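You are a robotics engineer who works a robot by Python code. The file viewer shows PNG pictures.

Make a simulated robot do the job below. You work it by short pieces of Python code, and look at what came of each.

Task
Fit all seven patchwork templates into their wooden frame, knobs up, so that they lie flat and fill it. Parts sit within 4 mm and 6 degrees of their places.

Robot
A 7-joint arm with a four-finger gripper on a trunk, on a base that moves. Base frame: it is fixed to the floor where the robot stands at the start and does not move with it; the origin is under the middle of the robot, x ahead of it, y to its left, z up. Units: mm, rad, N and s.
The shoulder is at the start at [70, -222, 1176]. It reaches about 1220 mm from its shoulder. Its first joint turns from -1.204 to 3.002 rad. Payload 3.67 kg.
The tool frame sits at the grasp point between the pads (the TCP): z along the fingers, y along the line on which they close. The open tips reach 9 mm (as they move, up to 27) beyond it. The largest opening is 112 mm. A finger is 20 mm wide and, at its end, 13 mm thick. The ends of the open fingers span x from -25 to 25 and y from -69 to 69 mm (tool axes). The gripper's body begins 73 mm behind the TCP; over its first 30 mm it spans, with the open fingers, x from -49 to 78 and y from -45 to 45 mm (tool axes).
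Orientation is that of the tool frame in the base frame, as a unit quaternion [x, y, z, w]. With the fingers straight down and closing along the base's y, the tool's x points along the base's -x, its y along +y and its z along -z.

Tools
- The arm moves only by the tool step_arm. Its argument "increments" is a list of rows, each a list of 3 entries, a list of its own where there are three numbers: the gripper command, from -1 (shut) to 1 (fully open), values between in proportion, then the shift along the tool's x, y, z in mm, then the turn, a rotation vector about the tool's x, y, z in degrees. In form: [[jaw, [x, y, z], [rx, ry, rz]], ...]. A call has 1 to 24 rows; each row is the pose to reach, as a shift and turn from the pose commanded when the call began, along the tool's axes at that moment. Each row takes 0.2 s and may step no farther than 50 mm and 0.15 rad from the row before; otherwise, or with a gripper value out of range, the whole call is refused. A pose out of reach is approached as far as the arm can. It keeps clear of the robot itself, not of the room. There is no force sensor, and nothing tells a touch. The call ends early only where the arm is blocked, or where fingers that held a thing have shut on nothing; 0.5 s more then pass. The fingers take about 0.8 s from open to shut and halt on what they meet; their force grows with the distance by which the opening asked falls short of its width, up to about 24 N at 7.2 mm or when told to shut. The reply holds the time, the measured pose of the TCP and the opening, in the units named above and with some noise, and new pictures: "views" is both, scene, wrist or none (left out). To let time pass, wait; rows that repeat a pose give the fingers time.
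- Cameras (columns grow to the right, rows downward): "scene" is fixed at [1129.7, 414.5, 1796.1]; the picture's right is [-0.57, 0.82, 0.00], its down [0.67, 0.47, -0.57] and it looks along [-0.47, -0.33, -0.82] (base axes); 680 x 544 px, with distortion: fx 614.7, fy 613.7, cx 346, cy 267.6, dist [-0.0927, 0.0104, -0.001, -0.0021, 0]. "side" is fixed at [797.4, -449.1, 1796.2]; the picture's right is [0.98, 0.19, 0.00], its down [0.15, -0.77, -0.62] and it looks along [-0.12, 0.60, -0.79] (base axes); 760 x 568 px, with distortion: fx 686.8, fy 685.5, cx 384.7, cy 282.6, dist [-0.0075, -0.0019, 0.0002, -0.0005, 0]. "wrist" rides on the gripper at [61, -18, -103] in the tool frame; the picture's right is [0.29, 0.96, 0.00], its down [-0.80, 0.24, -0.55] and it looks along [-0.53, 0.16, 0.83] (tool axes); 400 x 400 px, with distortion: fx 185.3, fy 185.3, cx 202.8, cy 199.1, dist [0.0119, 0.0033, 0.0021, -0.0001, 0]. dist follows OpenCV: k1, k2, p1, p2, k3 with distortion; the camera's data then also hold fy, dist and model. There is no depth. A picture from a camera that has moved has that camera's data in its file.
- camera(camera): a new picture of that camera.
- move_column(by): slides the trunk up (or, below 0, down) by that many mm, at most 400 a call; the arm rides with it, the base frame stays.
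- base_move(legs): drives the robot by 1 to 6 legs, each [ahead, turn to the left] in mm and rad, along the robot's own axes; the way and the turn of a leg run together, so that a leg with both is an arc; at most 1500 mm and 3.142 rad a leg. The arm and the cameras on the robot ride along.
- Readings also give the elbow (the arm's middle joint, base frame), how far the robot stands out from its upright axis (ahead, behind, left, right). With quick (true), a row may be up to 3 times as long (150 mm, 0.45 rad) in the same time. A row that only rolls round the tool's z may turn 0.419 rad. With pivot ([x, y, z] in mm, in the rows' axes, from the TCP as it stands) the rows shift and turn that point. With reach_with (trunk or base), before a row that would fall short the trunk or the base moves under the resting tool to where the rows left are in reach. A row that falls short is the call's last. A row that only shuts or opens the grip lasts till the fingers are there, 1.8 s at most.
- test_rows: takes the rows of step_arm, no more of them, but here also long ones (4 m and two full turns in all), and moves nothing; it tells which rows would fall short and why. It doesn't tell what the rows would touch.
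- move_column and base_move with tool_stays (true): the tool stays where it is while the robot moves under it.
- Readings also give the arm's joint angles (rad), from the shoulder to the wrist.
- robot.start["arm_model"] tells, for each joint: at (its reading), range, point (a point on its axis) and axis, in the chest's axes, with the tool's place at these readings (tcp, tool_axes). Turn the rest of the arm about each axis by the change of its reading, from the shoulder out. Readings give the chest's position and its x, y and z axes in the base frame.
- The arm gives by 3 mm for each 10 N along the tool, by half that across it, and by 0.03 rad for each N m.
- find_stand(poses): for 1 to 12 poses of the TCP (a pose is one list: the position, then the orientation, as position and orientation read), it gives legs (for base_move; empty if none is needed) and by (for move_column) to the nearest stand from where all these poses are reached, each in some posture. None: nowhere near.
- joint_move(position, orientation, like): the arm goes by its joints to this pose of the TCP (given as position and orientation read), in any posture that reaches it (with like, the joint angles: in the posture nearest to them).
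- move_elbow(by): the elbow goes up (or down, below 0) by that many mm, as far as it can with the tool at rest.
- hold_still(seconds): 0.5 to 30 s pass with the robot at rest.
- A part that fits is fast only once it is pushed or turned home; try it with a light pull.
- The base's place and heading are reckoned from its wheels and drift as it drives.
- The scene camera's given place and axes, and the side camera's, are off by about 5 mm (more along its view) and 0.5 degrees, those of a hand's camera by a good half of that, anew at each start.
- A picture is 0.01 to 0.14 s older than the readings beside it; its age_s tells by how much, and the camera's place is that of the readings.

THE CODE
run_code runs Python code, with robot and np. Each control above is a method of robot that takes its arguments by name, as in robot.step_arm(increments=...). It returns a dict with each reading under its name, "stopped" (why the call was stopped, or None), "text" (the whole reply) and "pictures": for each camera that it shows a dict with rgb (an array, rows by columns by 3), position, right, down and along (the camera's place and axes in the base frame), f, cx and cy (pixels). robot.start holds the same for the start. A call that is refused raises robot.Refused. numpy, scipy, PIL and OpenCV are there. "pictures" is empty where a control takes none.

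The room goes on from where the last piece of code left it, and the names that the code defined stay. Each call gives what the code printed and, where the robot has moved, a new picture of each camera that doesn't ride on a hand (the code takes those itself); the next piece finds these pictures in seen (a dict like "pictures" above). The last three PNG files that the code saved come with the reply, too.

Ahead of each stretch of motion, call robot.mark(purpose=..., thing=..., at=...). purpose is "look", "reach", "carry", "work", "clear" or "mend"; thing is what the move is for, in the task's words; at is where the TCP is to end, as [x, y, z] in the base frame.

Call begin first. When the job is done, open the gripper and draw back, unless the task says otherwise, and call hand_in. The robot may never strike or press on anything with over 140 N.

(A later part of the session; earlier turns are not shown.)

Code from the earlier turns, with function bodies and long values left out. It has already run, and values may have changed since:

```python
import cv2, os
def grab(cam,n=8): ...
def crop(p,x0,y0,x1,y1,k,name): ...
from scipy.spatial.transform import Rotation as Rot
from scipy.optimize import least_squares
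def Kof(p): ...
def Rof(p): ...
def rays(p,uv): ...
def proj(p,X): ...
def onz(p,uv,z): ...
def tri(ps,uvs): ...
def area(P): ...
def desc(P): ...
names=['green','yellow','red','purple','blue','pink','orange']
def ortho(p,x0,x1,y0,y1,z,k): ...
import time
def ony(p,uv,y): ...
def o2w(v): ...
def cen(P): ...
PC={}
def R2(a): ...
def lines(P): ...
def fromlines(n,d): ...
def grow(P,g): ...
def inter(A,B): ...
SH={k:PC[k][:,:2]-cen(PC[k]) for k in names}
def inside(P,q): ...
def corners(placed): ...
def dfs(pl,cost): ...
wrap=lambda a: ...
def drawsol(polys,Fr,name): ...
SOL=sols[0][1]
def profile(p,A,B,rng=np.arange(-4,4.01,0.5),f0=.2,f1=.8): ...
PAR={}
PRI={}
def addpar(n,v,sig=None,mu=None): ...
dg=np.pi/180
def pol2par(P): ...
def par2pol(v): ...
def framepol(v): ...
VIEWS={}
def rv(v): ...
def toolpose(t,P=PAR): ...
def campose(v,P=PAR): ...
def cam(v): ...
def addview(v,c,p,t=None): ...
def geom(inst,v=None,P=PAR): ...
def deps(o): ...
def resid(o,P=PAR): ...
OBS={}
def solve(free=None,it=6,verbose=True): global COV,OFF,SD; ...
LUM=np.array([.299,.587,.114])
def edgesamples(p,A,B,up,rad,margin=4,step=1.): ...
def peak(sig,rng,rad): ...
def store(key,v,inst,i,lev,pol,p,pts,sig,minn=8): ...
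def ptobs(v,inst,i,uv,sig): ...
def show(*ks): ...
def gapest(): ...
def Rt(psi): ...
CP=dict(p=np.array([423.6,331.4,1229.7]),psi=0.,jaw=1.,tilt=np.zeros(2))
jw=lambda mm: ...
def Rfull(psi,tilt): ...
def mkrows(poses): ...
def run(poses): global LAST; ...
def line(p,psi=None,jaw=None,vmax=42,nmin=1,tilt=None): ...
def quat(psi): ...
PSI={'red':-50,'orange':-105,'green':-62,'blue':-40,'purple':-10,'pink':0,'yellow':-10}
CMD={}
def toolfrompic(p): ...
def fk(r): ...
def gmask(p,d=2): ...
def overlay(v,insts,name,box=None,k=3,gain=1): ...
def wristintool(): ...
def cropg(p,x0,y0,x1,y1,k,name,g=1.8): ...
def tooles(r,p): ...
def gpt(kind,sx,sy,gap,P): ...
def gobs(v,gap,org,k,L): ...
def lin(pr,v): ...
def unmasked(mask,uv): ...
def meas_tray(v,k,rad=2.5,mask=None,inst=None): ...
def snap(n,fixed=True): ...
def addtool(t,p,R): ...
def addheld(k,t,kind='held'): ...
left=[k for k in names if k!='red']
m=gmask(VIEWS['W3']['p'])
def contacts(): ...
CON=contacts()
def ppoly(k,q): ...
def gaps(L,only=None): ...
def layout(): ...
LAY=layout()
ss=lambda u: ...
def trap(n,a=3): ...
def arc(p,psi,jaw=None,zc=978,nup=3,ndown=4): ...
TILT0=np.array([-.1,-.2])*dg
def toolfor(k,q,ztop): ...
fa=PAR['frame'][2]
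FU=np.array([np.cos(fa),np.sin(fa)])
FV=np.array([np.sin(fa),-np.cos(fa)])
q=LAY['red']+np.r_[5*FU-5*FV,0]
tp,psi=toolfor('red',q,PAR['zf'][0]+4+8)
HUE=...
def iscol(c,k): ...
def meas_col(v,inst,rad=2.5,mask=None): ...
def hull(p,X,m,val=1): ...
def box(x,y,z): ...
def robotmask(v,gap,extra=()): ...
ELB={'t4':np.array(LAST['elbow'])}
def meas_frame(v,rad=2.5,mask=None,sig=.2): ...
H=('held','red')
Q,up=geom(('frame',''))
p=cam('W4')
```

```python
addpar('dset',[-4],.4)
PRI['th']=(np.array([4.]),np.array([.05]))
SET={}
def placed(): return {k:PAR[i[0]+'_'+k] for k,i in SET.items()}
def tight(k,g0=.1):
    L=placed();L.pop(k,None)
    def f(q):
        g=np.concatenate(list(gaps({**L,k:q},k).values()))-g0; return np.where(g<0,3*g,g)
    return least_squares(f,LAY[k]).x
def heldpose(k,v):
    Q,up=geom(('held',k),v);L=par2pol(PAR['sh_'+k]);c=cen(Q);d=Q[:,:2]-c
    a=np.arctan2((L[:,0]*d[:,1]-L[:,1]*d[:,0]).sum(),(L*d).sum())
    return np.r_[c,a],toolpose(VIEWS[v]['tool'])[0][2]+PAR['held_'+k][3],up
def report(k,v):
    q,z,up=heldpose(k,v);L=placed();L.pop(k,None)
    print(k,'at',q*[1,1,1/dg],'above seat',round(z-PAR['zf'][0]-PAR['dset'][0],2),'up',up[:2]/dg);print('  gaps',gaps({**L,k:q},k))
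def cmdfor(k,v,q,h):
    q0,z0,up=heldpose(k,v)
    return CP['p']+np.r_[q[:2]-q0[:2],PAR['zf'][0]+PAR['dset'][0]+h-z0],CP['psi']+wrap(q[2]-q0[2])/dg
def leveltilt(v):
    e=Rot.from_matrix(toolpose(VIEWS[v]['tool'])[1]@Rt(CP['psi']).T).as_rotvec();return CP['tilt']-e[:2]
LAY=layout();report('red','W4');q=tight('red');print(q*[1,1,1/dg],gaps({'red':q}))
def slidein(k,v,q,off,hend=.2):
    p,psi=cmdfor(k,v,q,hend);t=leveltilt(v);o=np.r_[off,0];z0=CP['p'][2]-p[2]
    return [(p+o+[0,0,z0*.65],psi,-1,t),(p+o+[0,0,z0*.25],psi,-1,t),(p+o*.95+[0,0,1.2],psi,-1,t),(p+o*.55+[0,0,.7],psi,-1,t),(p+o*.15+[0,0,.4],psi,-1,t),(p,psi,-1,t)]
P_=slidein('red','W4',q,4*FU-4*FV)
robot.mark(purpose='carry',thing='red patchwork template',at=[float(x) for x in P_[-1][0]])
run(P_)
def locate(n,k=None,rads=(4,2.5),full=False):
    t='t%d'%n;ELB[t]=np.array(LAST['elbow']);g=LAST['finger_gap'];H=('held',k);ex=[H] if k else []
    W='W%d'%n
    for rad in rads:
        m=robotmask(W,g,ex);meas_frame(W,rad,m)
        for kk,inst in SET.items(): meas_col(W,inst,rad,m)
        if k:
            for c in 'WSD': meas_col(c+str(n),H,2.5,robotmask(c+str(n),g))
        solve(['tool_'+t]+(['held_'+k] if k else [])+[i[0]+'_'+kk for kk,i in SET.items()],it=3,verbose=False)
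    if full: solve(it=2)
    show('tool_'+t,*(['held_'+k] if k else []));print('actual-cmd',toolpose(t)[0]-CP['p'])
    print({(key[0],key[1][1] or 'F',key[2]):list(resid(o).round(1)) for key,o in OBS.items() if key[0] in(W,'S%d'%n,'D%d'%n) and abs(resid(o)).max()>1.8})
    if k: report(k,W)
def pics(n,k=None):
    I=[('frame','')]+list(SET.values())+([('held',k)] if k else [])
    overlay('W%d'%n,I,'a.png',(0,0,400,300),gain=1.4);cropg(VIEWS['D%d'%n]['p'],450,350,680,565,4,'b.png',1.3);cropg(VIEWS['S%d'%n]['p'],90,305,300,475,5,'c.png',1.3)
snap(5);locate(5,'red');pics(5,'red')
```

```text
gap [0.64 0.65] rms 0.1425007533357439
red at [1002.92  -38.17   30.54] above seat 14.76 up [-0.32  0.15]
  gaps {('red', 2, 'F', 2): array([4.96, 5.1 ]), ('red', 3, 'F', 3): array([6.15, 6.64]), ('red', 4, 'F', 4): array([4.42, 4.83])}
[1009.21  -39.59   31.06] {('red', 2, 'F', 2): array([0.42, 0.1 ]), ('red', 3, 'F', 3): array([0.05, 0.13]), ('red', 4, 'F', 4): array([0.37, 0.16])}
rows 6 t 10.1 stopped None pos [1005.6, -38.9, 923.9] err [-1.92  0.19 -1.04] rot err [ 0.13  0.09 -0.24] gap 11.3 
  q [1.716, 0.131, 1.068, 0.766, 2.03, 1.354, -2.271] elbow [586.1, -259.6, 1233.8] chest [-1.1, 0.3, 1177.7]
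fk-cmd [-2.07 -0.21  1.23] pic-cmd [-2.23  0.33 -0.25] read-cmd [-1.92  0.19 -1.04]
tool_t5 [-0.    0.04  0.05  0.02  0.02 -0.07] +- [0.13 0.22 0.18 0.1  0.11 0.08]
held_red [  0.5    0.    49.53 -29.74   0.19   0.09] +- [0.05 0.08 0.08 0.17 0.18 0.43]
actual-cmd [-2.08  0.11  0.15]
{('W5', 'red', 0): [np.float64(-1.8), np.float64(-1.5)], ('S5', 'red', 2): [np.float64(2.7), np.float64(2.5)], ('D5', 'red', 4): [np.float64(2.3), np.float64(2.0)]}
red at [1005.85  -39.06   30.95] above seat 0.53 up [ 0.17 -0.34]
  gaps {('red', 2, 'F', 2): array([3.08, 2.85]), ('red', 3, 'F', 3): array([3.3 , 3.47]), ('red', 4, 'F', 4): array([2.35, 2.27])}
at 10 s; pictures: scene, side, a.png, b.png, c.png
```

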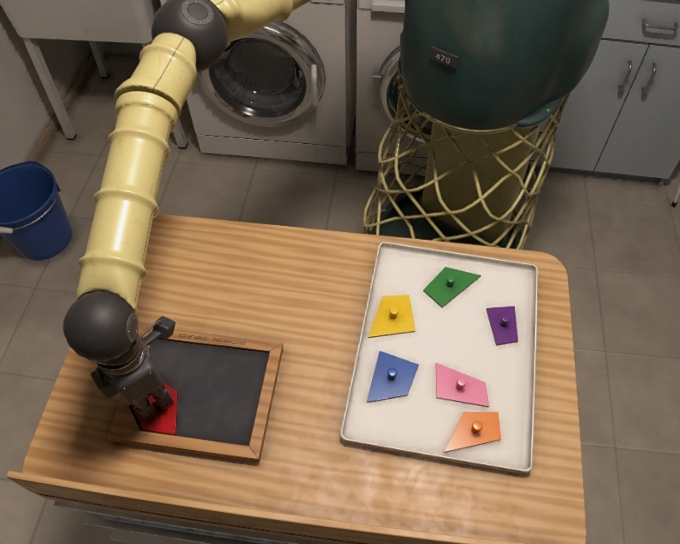

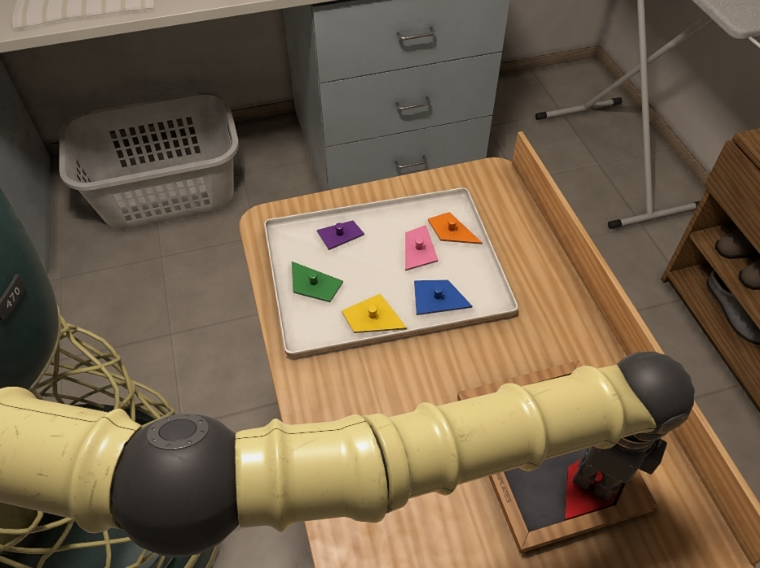

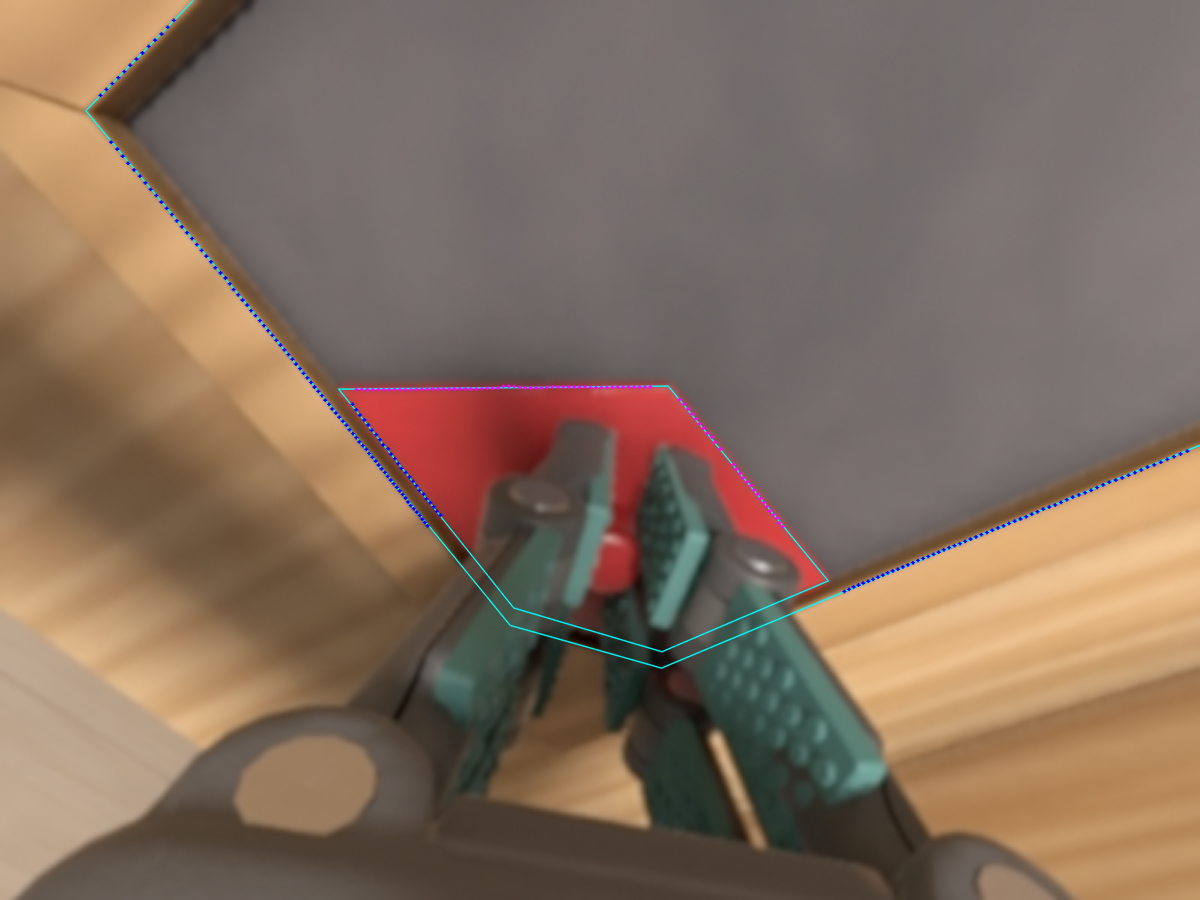

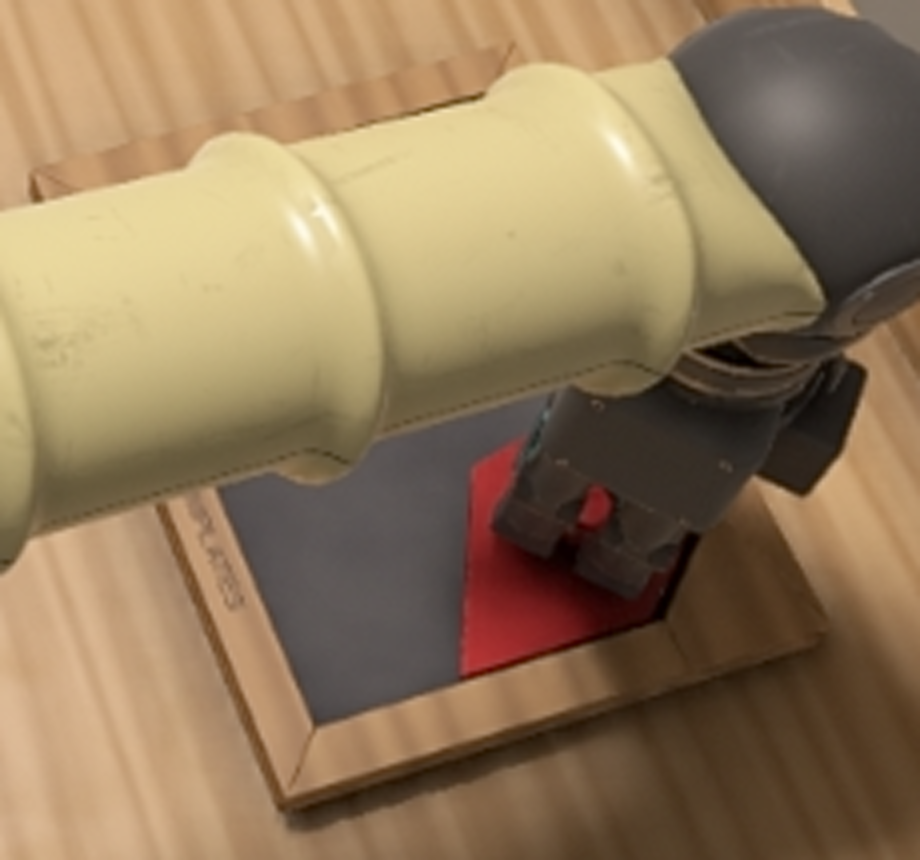

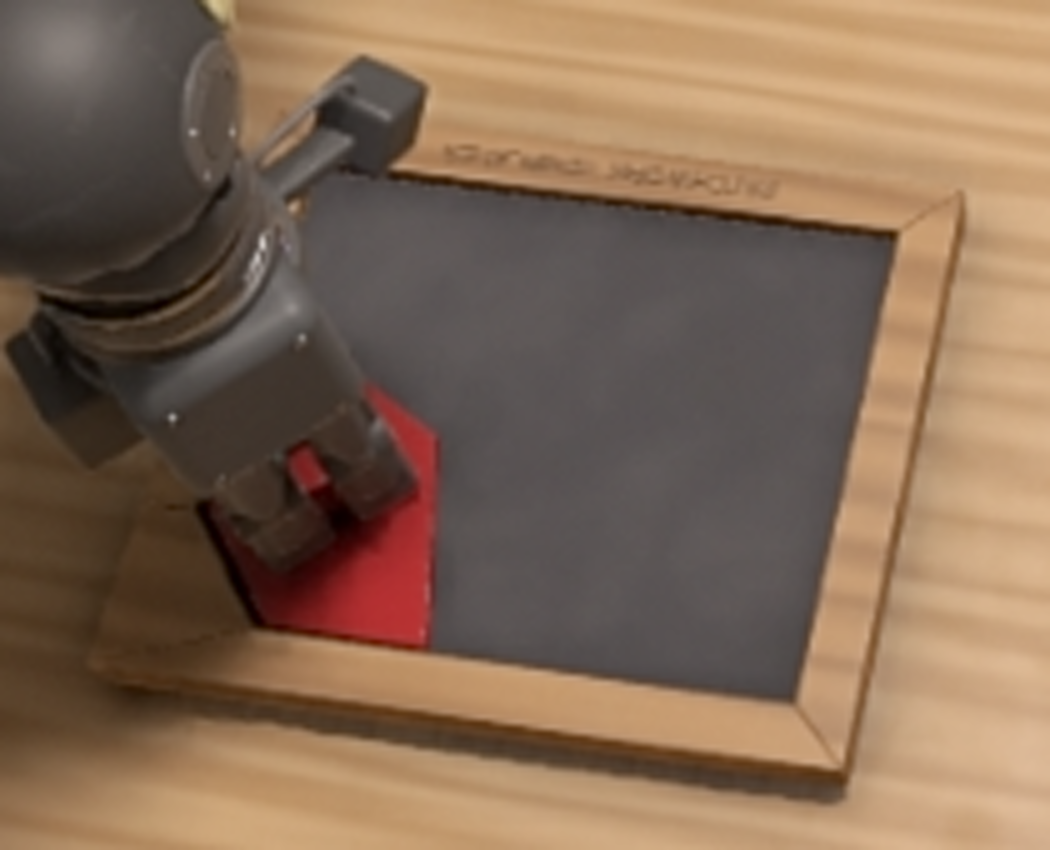

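```python
snap(6);locate(6,'red')
```

```text
fk-cmd [-2.07 -0.21  1.23] pic-cmd [-2.23  0.33 -0.25] read-cmd [-1.92  0.19 -1.04]
tool_t6 [ 0.    0.03  0.05  0.02  0.02 -0.08] +- [0.13 0.22 0.18 0.1  0.11 0.08]
held_red [  0.55   0.04  49.53 -29.85   0.17   0.18] +- [0.05 0.07 0.08 0.17 0.17 0.41]
actual-cmd [-2.07  0.1   0.15]
{('S6', 'red', 2): [np.float64(2.5), np.float64(2.4)], ('D6', 'red', 4): [np.float64(2.2), np.float64(1.9)]}
red at [1005.9   -39.05   30.95] above seat 0.42 up [ 0.26 -0.34]
  gaps {('red', 2, 'F', 2): array([3.03, 2.8 ]), ('red', 3, 'F', 3): array([3.26, 3.43]), ('red', 4, 'F', 4): array([2.34, 2.25])}
at 10 s; pictures: none, as the robot has not moved
```

```python
def dropviews(n):
    for key in [q for q in OBS if q[0] in ('W%d'%n,'S%d'%n,'D%d'%n)]: del OBS[key]
dropviews(5)
for key in [('S6',H,2),('D6',H,4),('S6',H,3),('D6',H,3)]: OBS.pop(key,None)
q=tight('red');p,psi=cmdfor('red','W6',q,.3)
robot.mark(purpose='carry',thing='red patchwork template',at=[float(x) for x in p])
run([(CP['p']+.65*(p-CP['p']),psi,-1),(p,psi,-1)]);time.sleep(1)
snap(7);locate(7,'red');pics(7,'red')
```

```text
rows 2 t 10.9 stopped None pos [1009.9, -40.7, 924.3] err [-0.93 -1.08 -0.52] rot err [ 0.15  0.21 -0.23] gap 11.3 
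  q [1.707, 0.119, 1.072, 0.733, 2.032, 1.365, -2.292] elbow [586.2, -250.7, 1227.4] chest [-1.5, 0.3, 1177.8]
fk-cmd [-1.35 -0.09  1.37] pic-cmd [-0.78  0.41  0.18] read-cmd [-0.93 -1.08 -0.52]
tool_t7 [-0.88  0.73  0.33  0.03 -0.04 -0.06] +- [0.13 0.21 0.17 0.1  0.11 0.08]
held_red [  0.51   0.06  49.52 -29.5    0.31   0.04] +- [0.05 0.07 0.08 0.17 0.18 0.42]
actual-cmd [-1.93  0.49  0.78]
{('W7', 'red', 0): [np.float64(-2.2), np.float64(-1.7)], ('W7', 'red', 4): [np.float64(11.5), np.float64(11.5)]}
red at [1009.29  -39.18   31.11] above seat 1.28 up [ 0.15 -0.42]
  gaps {('red', 2, 'F', 2): array([ 0.2 , -0.17]), ('red', 3, 'F', 3): array([0.16, 0.2 ]), ('red', 4, 'F', 4): array([0.71, 0.43])}
at 11 s; pictures: scene, side, a.png, b.png, c.png
```

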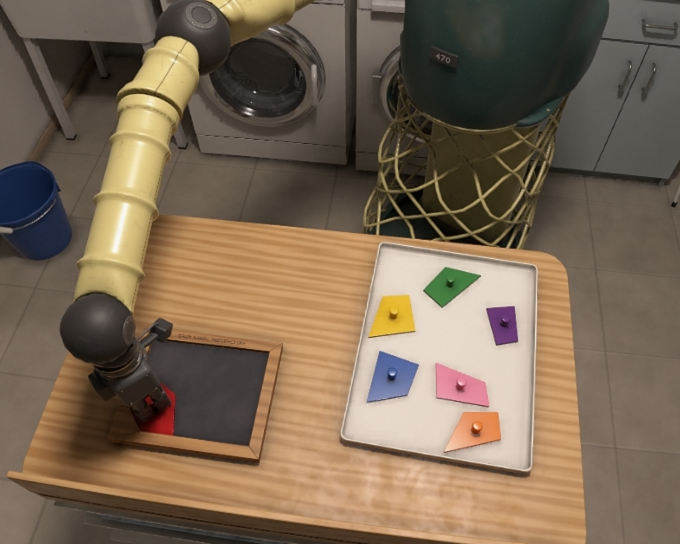

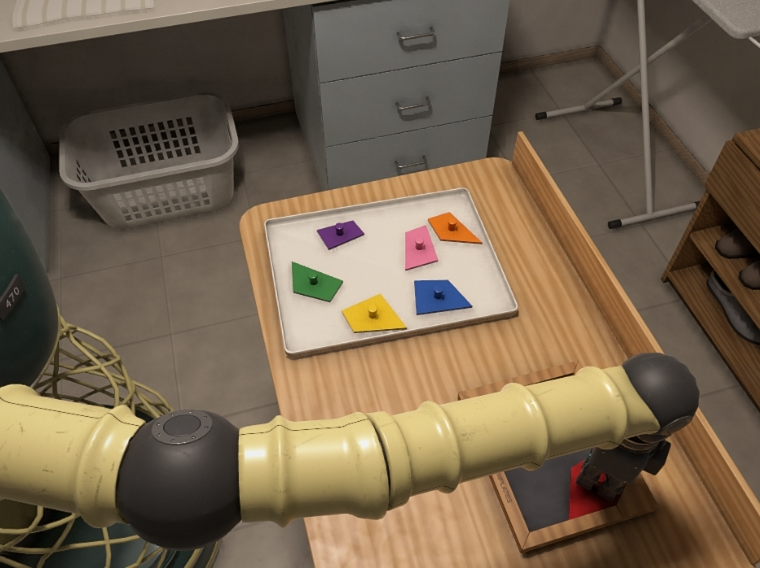

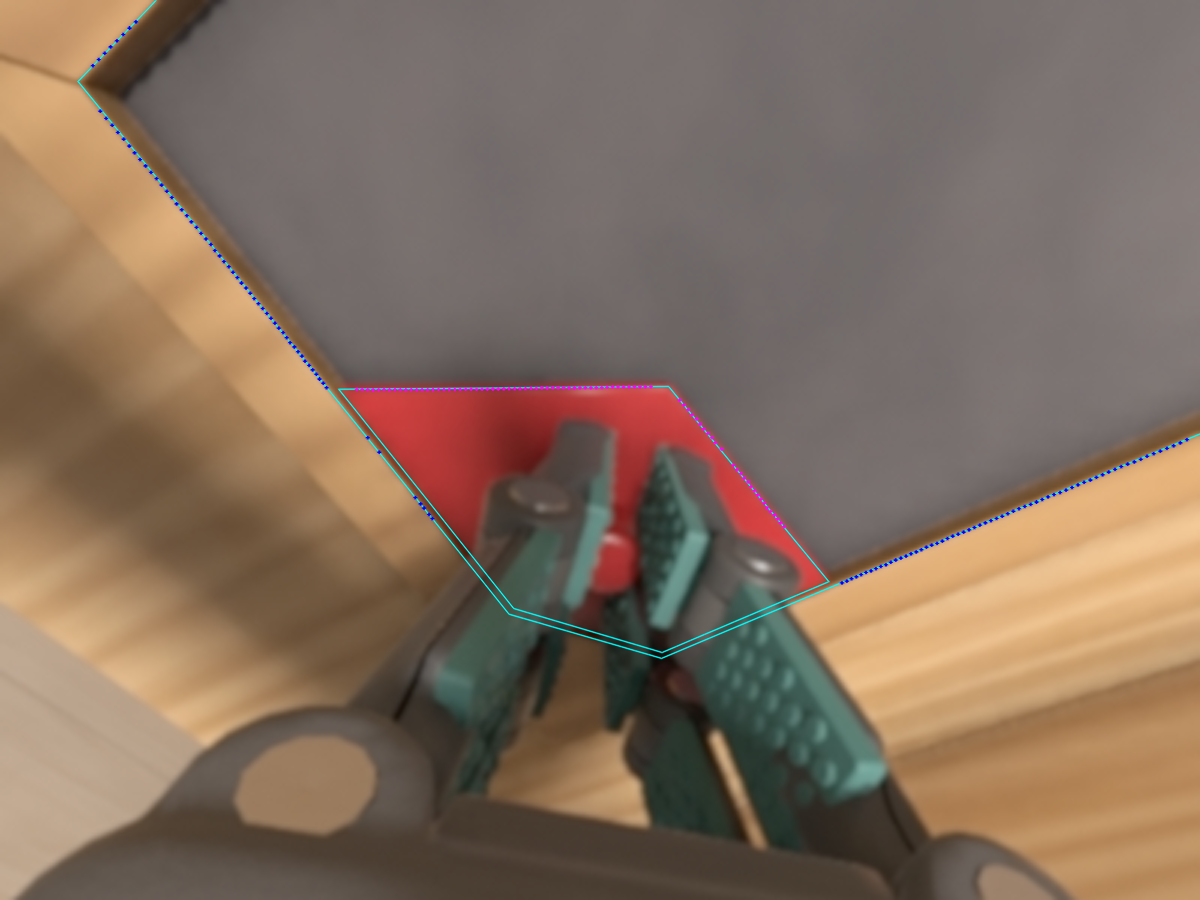

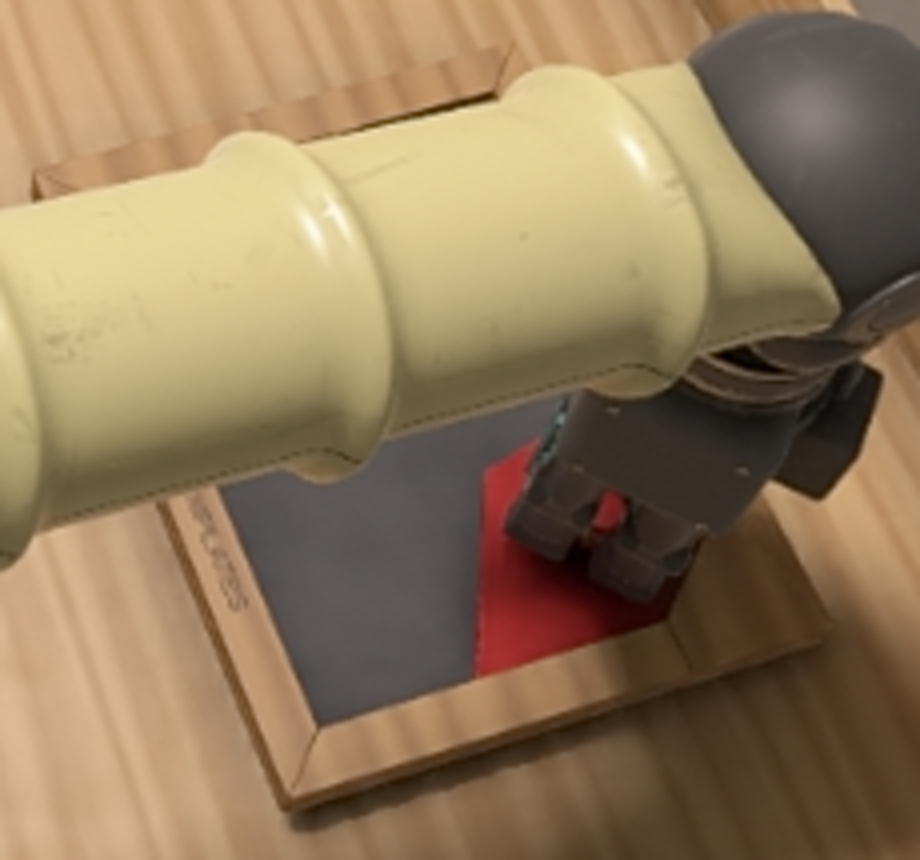

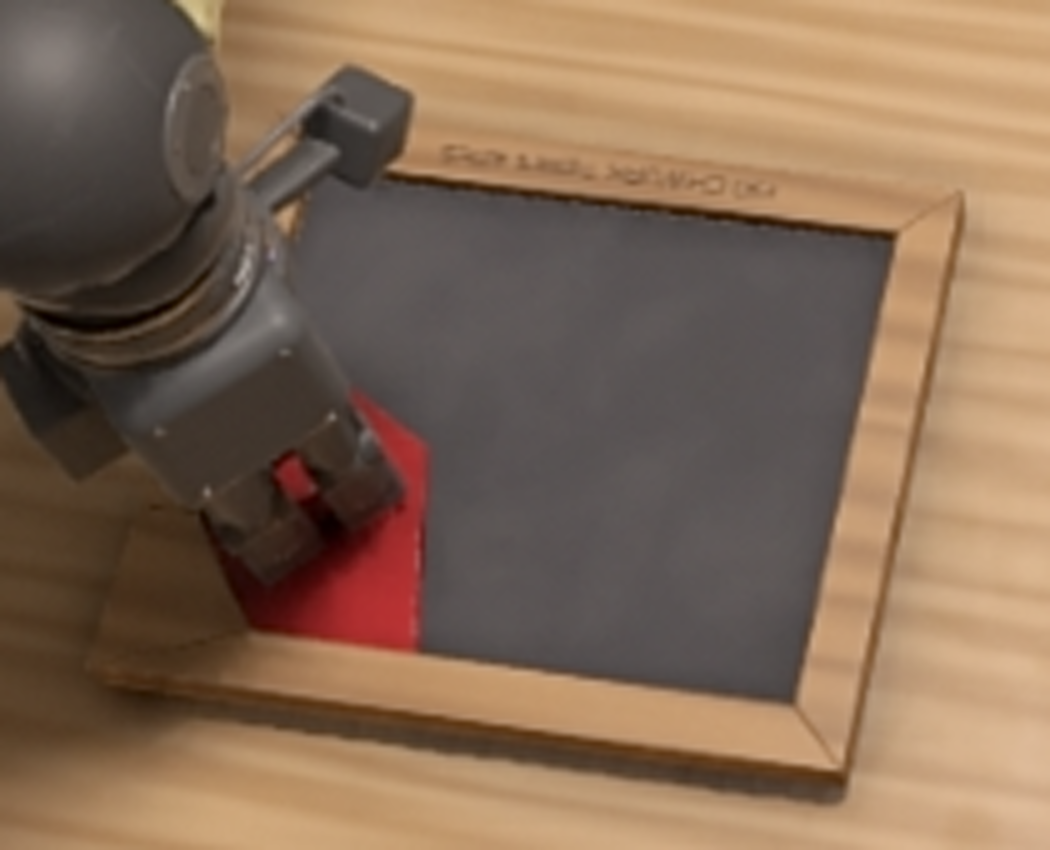

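```python
def framecheck(n,k=None):
    g=LAST['finger_gap']
    for c in 'SD':
        v=c+str(n);meas_frame(v,2.5,robotmask(v,g,[('held',k)] if k else []))
        for key in [q for q in OBS if q[0]==v and q[1][0]=='frame']: print(key,(resid(OBS[key])*OBS[key]['sig']).round(2),len(OBS[key]['pts']));del OBS[key]
framecheck(6,'red');framecheck(7,'red')
for c,b,nm in (('S',(90,305,300,475),'a.png'),('D',(450,350,680,565),'b.png')):
    crop(dict(rgb=128+3*(VIEWS[c+'7']['p']['rgb']-VIEWS[c+'6']['p']['rgb'])),*b,4,nm)
```

```text
('S6', ('frame', ''), 0) [-0.02  0.04] 83
('S6', ('frame', ''), 1) [0.   0.02] 97
('S6', ('frame', ''), 2) [ 0.09 -0.11] 72
('D6', ('frame', ''), 0) [-0.   -0.01] 31
('D6', ('frame', ''), 4) [0.02 0.03] 34
('S7', ('frame', ''), 0) [-0.35 -0.2 ] 85
('S7', ('frame', ''), 1) [-0.24 -0.11] 97
('S7', ('frame', ''), 2) [0.35 0.27] 73
('D7', ('frame', ''), 0) [-0.63 -0.56] 33
('D7', ('frame', ''), 4) [0.36 0.44] 37
at 11 s; pictures: a.png, b.png
```

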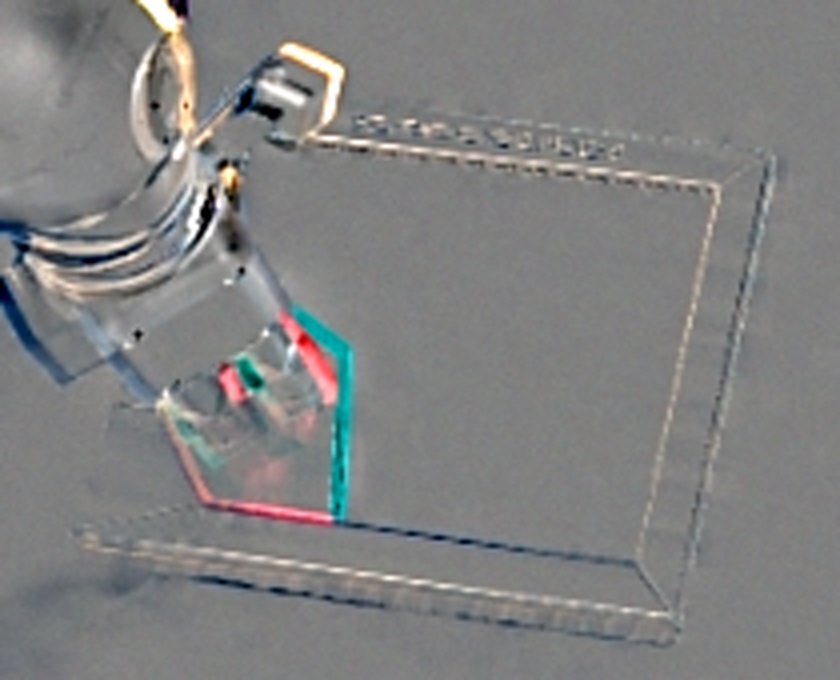

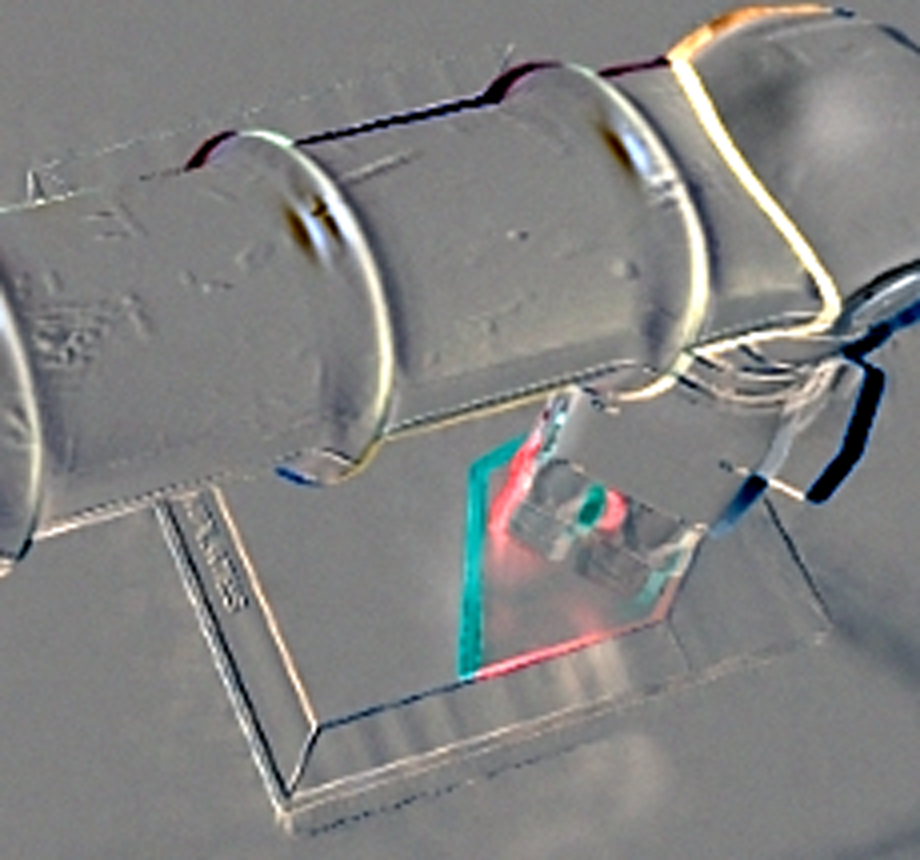

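```python
FC=np.array([950.,0.]);FO={}
addpar('fo0',[0,0,0],1e-5);CURFO='fo0'
def foname(v): return FO.get(VIEWS[v]['tool'],'fo0') if v else CURFO
def f2w(Q,f): return (Q-FC)@R2(f[2]).T+FC+f[:2]
def w2f(Q,f): return (Q-FC-f[:2])@R2(f[2])+FC
geom0=geom;deps0=deps
def geom(inst,v=None,P=PAR):
    Q,up=geom0(inst,v,P)
    if inst[0]=='frame' or inst[0].startswith('set'): Q=np.c_[f2w(Q[:,:2],P[foname(v)]),Q[:,2]]
    return Q,up
def deps(o):
    D=deps0(o)
    return D+[foname(o['v'])] if (o['inst'][0]=='frame' or o['inst'][0].startswith('set')) else D
heldpose0=heldpose
def heldpose(k,v):
    q,z,up=heldpose0(k,v);f=PAR[foname(v)];return np.r_[w2f(q[:2],f),q[2]-f[2]],z,up
def hidden_by_wall(v,inst,i):
    Q,up=geom(inst,v);Fq,_=geom(('frame',''),v);o=campose(v)[0];M=(Q[i]+Q[(i+1)%len(Q)])/2
    if M[2]>Fq[0,2]+2: return False
    X=M+(o-M)*(Fq[0,2]-M[2])/(o[2]-M[2]);n,d=lines(Fq[:,:2])
    return (n@X[:2]-d).max()>-(3 if VIEWS[v]['cam']=='wrist' else 5)
def near_other(v,inst,i):
    Q,up=geom(inst,v);o=campose(v)[0];e=Q[(i+1)%len(Q)]-Q[i];nrm=np.cross(up,e/np.linalg.norm(e))
    for j in SET.values():
        if j==inst: continue
        B,_=geom(j,v)
        if abs(B[0,2]-Q[i,2])<3 and any(inside(B[:,:2],(Q[i]+u*e+4*nrm)[:2]) for u in (.25,.5,.75)): return True
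    return False
def mcol(v,inst,rad,m):
    meas_col(v,inst,rad,m)
    for i in range(5):
        if (v,inst,i) in OBS:
            if hidden_by_wall(v,inst,i): del OBS[v,inst,i]
            elif near_other(v,inst,i): OBS[v,inst,i]['sig']*=2
def locate(n,k=None,rads=(4,2.5),full=False,newfo=True):
    global CURFO
    t='t%d'%n;ELB[t]=np.array(LAST['elbow']);g=LAST['finger_gap'];H=('held',k);ex=[H] if k else []
    if newfo and CURFO!='fo%d'%n: addpar('fo%d'%n,PAR[CURFO],[1,1,.005]);CURFO='fo%d'%n
    FO[t]=CURFO
    for rad in rads:
        for c in 'WSD':
            v=c+str(n);m=robotmask(v,g,ex);r_=rad if c=='W' else 2
            meas_frame(v,r_,m,.2 if c=='W' else .12)
            for kk,inst in SET.items(): mcol(v,inst,r_,m)
            if k: mcol(v,H,2.5,robotmask(v,g))
        solve(['tool_'+t,CURFO]+(['held_'+k] if k else [])+[i[0]+'_'+kk for kk,i in SET.items()],it=4,verbose=False)
    if full: solve(it=3)
    show('tool_'+t,*(['held_'+k] if k else []));print('actual-cmd',toolpose(t)[0]-CP['p'],'frame shift',PAR[CURFO]*[1,1,1/dg])
    print({(key[0],key[1][1] or 'F',key[2]):resid(o).round(1) for key,o in OBS.items() if key[0] in('W%d'%n,'S%d'%n,'D%d'%n) and abs(resid(o)).max()>1.8})
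    if k: report(k,'W%d'%n)
locate(7,'red')
def release_and_reach(k,v,nxt,dz=0):
    q,z,up=heldpose(k,v)
    p=CP['p']+[0,0,dz]
    robot.mark(purpose='clear',thing=k+' patchwork template',at=[float(x) for x in p+[0,0,50]])
    run([(p,CP['psi'],jw(26))])
    addpar('set_'+k,q,[1,1,.02]);SET[k]=('set',k)
    tgt=np.r_[PAR['tray_'+nxt][:2],PAR['ztray'][0]+33]
    robot.mark(purpose='reach',thing=nxt+' patchwork template',at=[float(x) for x in tgt])
    P_=arc(tgt-POFF,PSI[nxt],jw(30),zc=975,ndown=5)
    for i in range(0,len(P_),24): run(P_[i:i+24])
POFF=np.array([-.4,.8,1.])
def attray(n,k):
    t='t%d'%n;W='W%d'%n;g=LAST['finger_gap'];ELB[t]=np.array(LAST['elbow']);m=robotmask(W,g)
    for rad in (5,2.5):
        for kk in left: meas_tray(W,kk,rad,m)
        solve(['tool_'+t],it=3,verbose=False)
    locate(n,None,rads=(2.5,2.5),full=True)
    tp,tR=toolpose(t);d=np.r_[PAR['tray_'+k][:2],PAR['ztray'][0]]-tp
    print('knob-tool',d,'in tool',tR.T@d);print('set gaps',gaps(placed()));show('zf','dset',*[i[0]+'_'+kk for kk,i in SET.items()])
    overlay(W,[('tray',kk) for kk in left],'a.png',(0,0,400,300),gain=1.4)
    cropg(VIEWS['D%d'%n]['p'],450,350,680,565,4,'b.png',1.3);cropg(VIEWS['S%d'%n]['p'],90,305,300,475,5,'c.png',1.3)
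    return d
for r_ in arc(np.r_[PAR['tray_orange'][:2],920],-105,jw(30),zc=975,ndown=5): print(r_[0],round(r_[1],1))
```

```text
tool_t7 [-0.07  0.67  0.12  0.03 -0.03 -0.02] +- [0.16 0.26 0.21 0.11 0.11 0.09]
held_red [  0.51   0.05  49.51 -29.61   0.25   0.08] +- [0.05 0.07 0.08 0.17 0.18 0.42]
actual-cmd [-1.12  0.43  0.57] frame shift [ 0.65 -0.02  0.15]
{('W7', 'red', 0): array([-2.3, -1.8])}
red at [1009.34  -39.38   31.  ] above seat 0.96 up [ 0.22 -0.38]
  gaps {('red', 2, 'F', 2): array([ 0.16, -0.11]), ('red', 3, 'F', 3): array([-0.02,  0.11]), ('red', 4, 'F', 4): array([0.49, 0.34])}
[1010.83  -39.62  934.77] -18.2
[1010.83  -39.62  955.25] -18.2
[1006.44  -32.16  972.22] -19.7
[993.27  -9.75 975.  ] -24.2
[971.33  27.59 975.  ] -31.7
[949.39  64.93 975.  ] -39.1
[927.45 102.27 975.  ] -46.6
[905.51 139.61 975.  ] -54.1
[883.57 176.96 975.  ] -61.6
[861.63 214.3  975.  ] -69.1
[839.69 251.64 975.  ] -76.6
[817.75 288.98 975.  ] -84.0
[795.81 326.32 975.  ] -91.5
[773.87 363.66 975.  ] -99.0
[760.7  386.07 969.28] -103.5
[756.32 393.54 955.64] -105.0
[756.32 393.54 939.36] -105.0
[756.32 393.54 925.72] -105.0
[756.32 393.54 920.  ] -105.0
at 11 s; pictures: none, as the robot has not moved
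```

```python
release_and_reach('red','W7','orange');time.sleep(.5)
snap(8);d=attray(8,'orange')
```

```text
rows 1 t 11.4 stopped None pos [1011.4, -38.3, 924.5] err [ 0.57  1.32 -0.32] rot err [ 0.04  0.23 -0.12] gap 26.0 
  q [1.707, 0.115, 1.072, 0.728, 2.032, 1.365, -2.293] elbow [588.4, -249.7, 1231.7] chest [-1.2, 0.3, 1177.7]
rows 19 t 15.7 stopped None pos [758.6, 392.0, 918.1] err [ 1.88 -0.74 -0.82] rot err [-0.18 -0.14  0.05] gap 29.9 
  q [1.841, -0.363, 1.0, 0.949, 2.197, 1.225, -0.187] elbow [528.9, -9.4, 1284.7] chest [-1.1, 0.4, 1177.9]
fk-cmd [ 0.98 -1.3   1.02] pic-cmd [ 0.31 -0.08 -0.17] read-cmd [ 1.88 -0.74 -0.82]
n 478 rms 0.57 med 0.28
tool_t8 [ 0.28  0.14 -0.59  0.01 -0.03  0.16] +- [0.6  0.51 0.59 0.11 0.11 0.08]
actual-cmd [ 1.33 -0.62 -0.48] frame shift [ 1.01 -0.03  0.17]
{}
knob-tool [ -1.61   1.38 -31.41] in tool [ 1.03 -1.98 31.4 ]
set gaps {('red', 2, 'F', 2): array([0.54, 0.4 ]), ('red', 3, 'F', 3): array([0.37, 0.66]), ('red', 4, 'F', 4): array([0.44, 0.61])}
zf [898.69   0.     0.  ] +- [0.55 0.   0.  ]
dset [-3.65] +- [0.35]
set_red [1008.97  -39.8    30.79] +- [0.49 0.56 0.42]
at 16 s; pictures: scene, side, a.png, b.png, c.png
```

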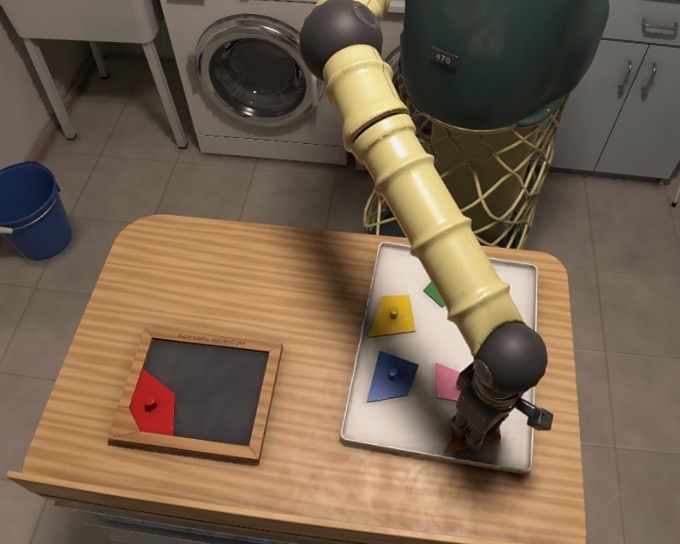

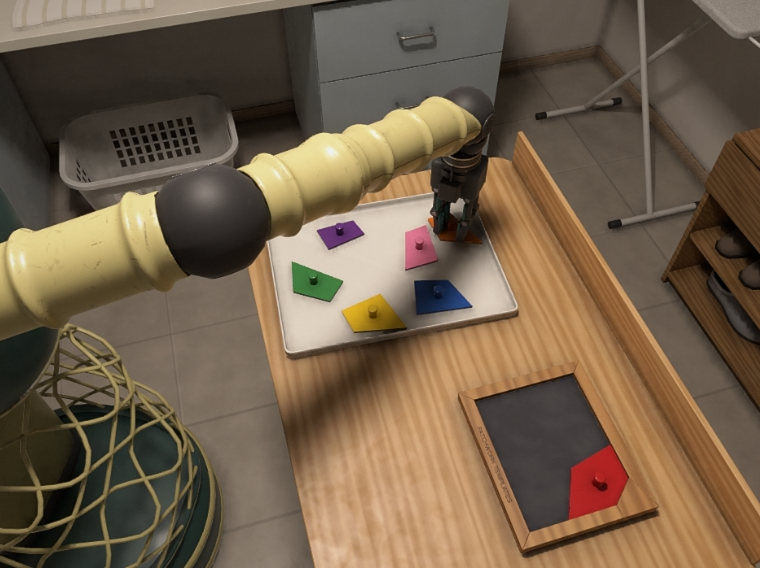

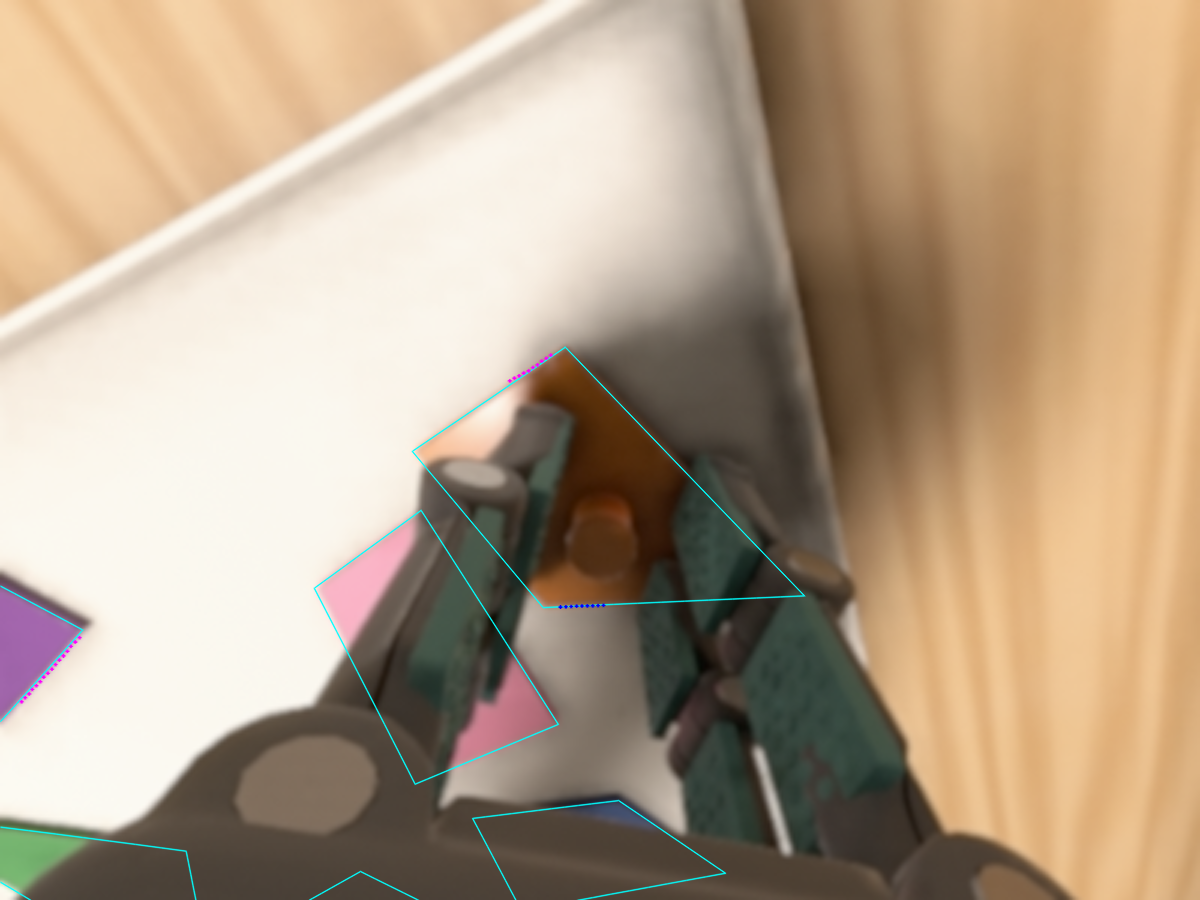

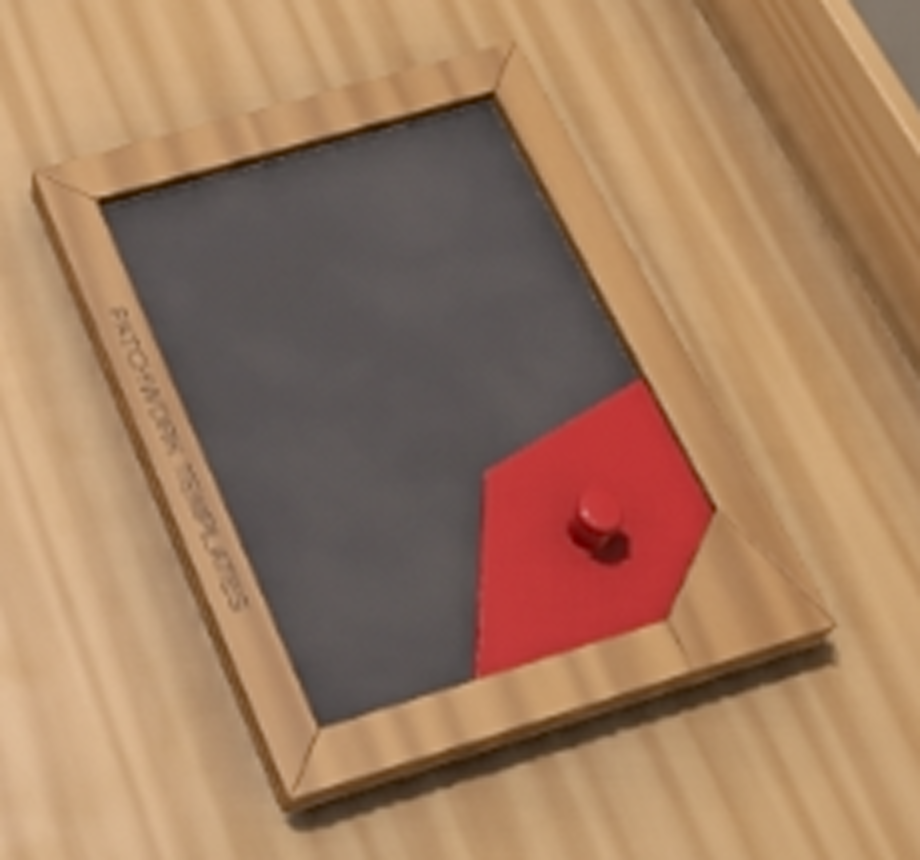

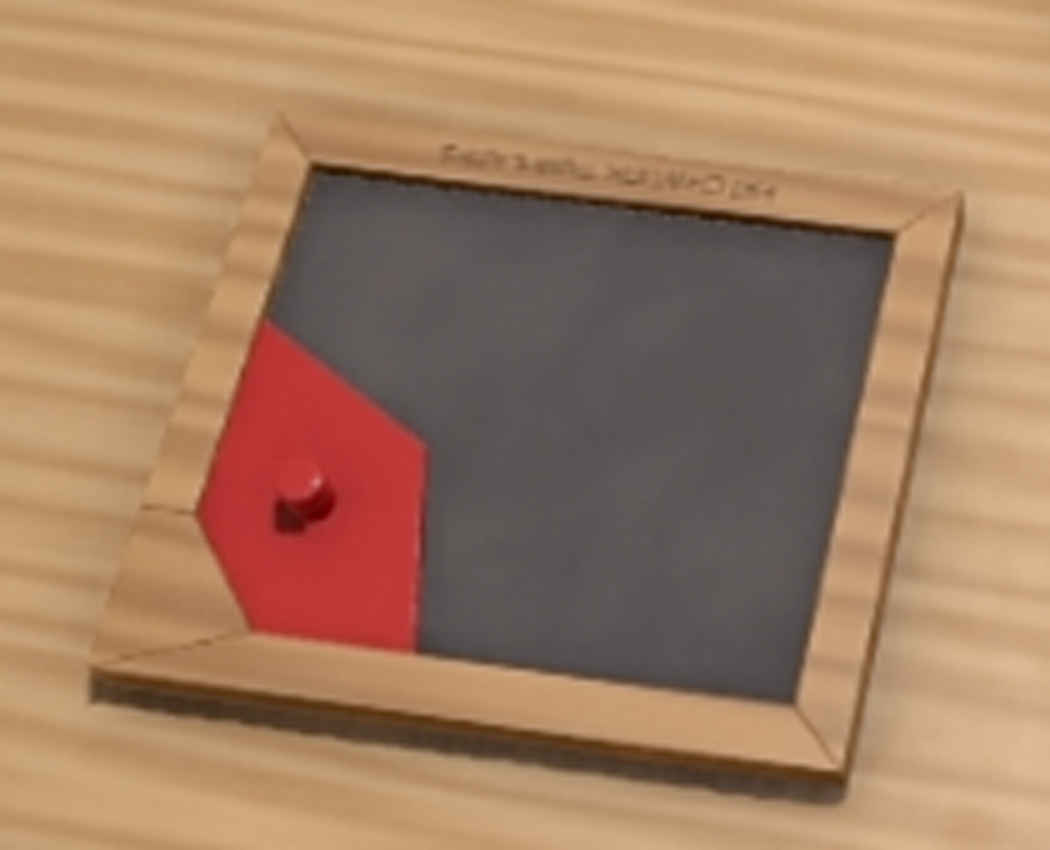

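```python
def runall(P_):
    for i in range(0,len(P_),24): run(P_[i:i+24])
def grasp_and_carry(k,n,d,off,hov=7,grip=33,steps=True):
    global LAY
    tgt=CP['p']+d+[0,0,grip]
    robot.mark(purpose='reach',thing=k+' patchwork template',at=[float(x) for x in tgt])
    run([(tgt,CP['psi'],jw(22)),(tgt,CP['psi'],-1)])
    assert 9<LAST['finger_gap']<13.5
    left.remove(k);snap(n);t='t%d'%n;W='W%d'%n;ELB[t]=np.array(LAST['elbow']);FO[t]=CURFO;g=LAST['finger_gap'];m=robotmask(W,g)
    for rad in (5,2.5):
        for kk in left: meas_tray(W,kk,rad,m)
        if any(q[0]==W for q in OBS): solve(['tool_'+t],it=3,verbose=False)
    addheld(k,t);PAR['held_'+k][0]=PRI['held_'+k][0][0]=.5;PRI['held_'+k][1][[0,1,4,5]]=[.3,.3,.007,.007]
    for rad in (4,2.5):
        meas_tray(W,k,rad,m,('held',k))
        for c in 'SD': meas_tray(c+str(n),k,2,robotmask(c+str(n),g),('held',k))
        solve(['held_'+k,'tool_'+t],it=3,verbose=False)
    show('held_'+k)
    LAY=layout();q=tight(k);f=PAR[CURFO]
    tp,psi=toolfor(k,np.r_[f2w(q[:2]+off,f),q[2]+f[2]],PAR['zf'][0]+4+hov)
    robot.mark(purpose='carry',thing=k+' patchwork template',at=[float(x) for x in toolfor(k,np.r_[f2w(q[:2],f),q[2]+f[2]],PAR['zf'][0]-4)[0]])
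    runall(arc(tp,psi,zc=980));time.sleep(.5)
    snap(n+1);locate(n+1,k,full=True,newfo=False);pics(n+1,k)
    print('set gaps',gaps(placed()));q=tight(k);print('tight',q*[1,1,1/dg],gaps({**placed(),k:q},k))
grasp_and_carry('orange',9,d,12*FU+3*FV)
```

```text
rows 2 t 16.4 stopped None pos [755.5, 393.0, 919.6] err [ 0.39 -1.12 -0.91] rot err [-0.34 -0.12  0.05] gap 11.5 
  q [1.845, -0.365, 1.002, 0.953, 2.197, 1.225, -0.183] elbow [532.9, -9.1, 1285.7] chest [-0.9, 0.6, 1177.9]
fk-cmd [ 0.18 -0.53  1.12] pic-cmd [ 0.02 -0.13 -0.71] read-cmd [ 0.39 -1.12 -0.91]
held_orange [  0.14  -0.04 102.99 -32.79  -0.02  -0.01] +- [0.19 0.14 0.28 0.45 0.33 0.39]
gap [0.71 0.71] rms 0.15305742717235857
rows 18 t 20.4 stopped None pos [944.3, -69.3, 940.3] err [ 1.74 -0.92 -2.18] rot err [-0.15 -0.21  0.15] gap 11.5 
  q [1.794, 0.309, 1.098, 1.124, 1.944, 1.312, -2.087] elbow [566.6, -351.4, 1270.1] chest [-0.7, 0.1, 1178.2]
fk-cmd [-1.01 -0.11 -0.05] pic-cmd [-1.03 -0.1  -1.54] read-cmd [ 1.74 -0.92 -2.18]
n 528 rms 0.57 med 0.29
tool_t10 [ 0.04  0.33 -0.1  -0.01 -0.01 -0.05] +- [0.37 0.4  0.41 0.1  0.11 0.08]
held_orange [  0.28  -0.07 103.09 -32.8    0.07   0.01] +- [0.18 0.16 0.27 0.47 0.32 0.39]
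actual-cmd [-0.15 -0.02 -1.24] frame shift [ 1.01 -0.03  0.18]
{('S10', 'red', 0): array([1.3, 2.7])}
orange at [941.53 -68.57  83.5 ] above seat 13.02 up [-0.19  0.05]
  gaps {('red', 0, 'orange', 3): array([4.08, 3.79]), ('orange', 0, 'F', 4): array([11.77, 12.14]), ('orange', 1, 'F', 0): array([3.64, 3.89])}
set gaps {('red', 2, 'F', 2): array([1.04, 0.77]), ('red', 3, 'F', 3): array([0.57, 0.77]), ('red', 4, 'F', 4): array([0.22, 0.24])}
tight [944.25 -80.42  83.52] {('red', 0, 'orange', 3): array([1.01, 0.74]), ('orange', 0, 'F', 4): array([-0.01,  0.34]), ('orange', 1, 'F', 0): array([0.66, 0.89])}
at 20 s; pictures: scene, side, a.png, b.png, c.png
```

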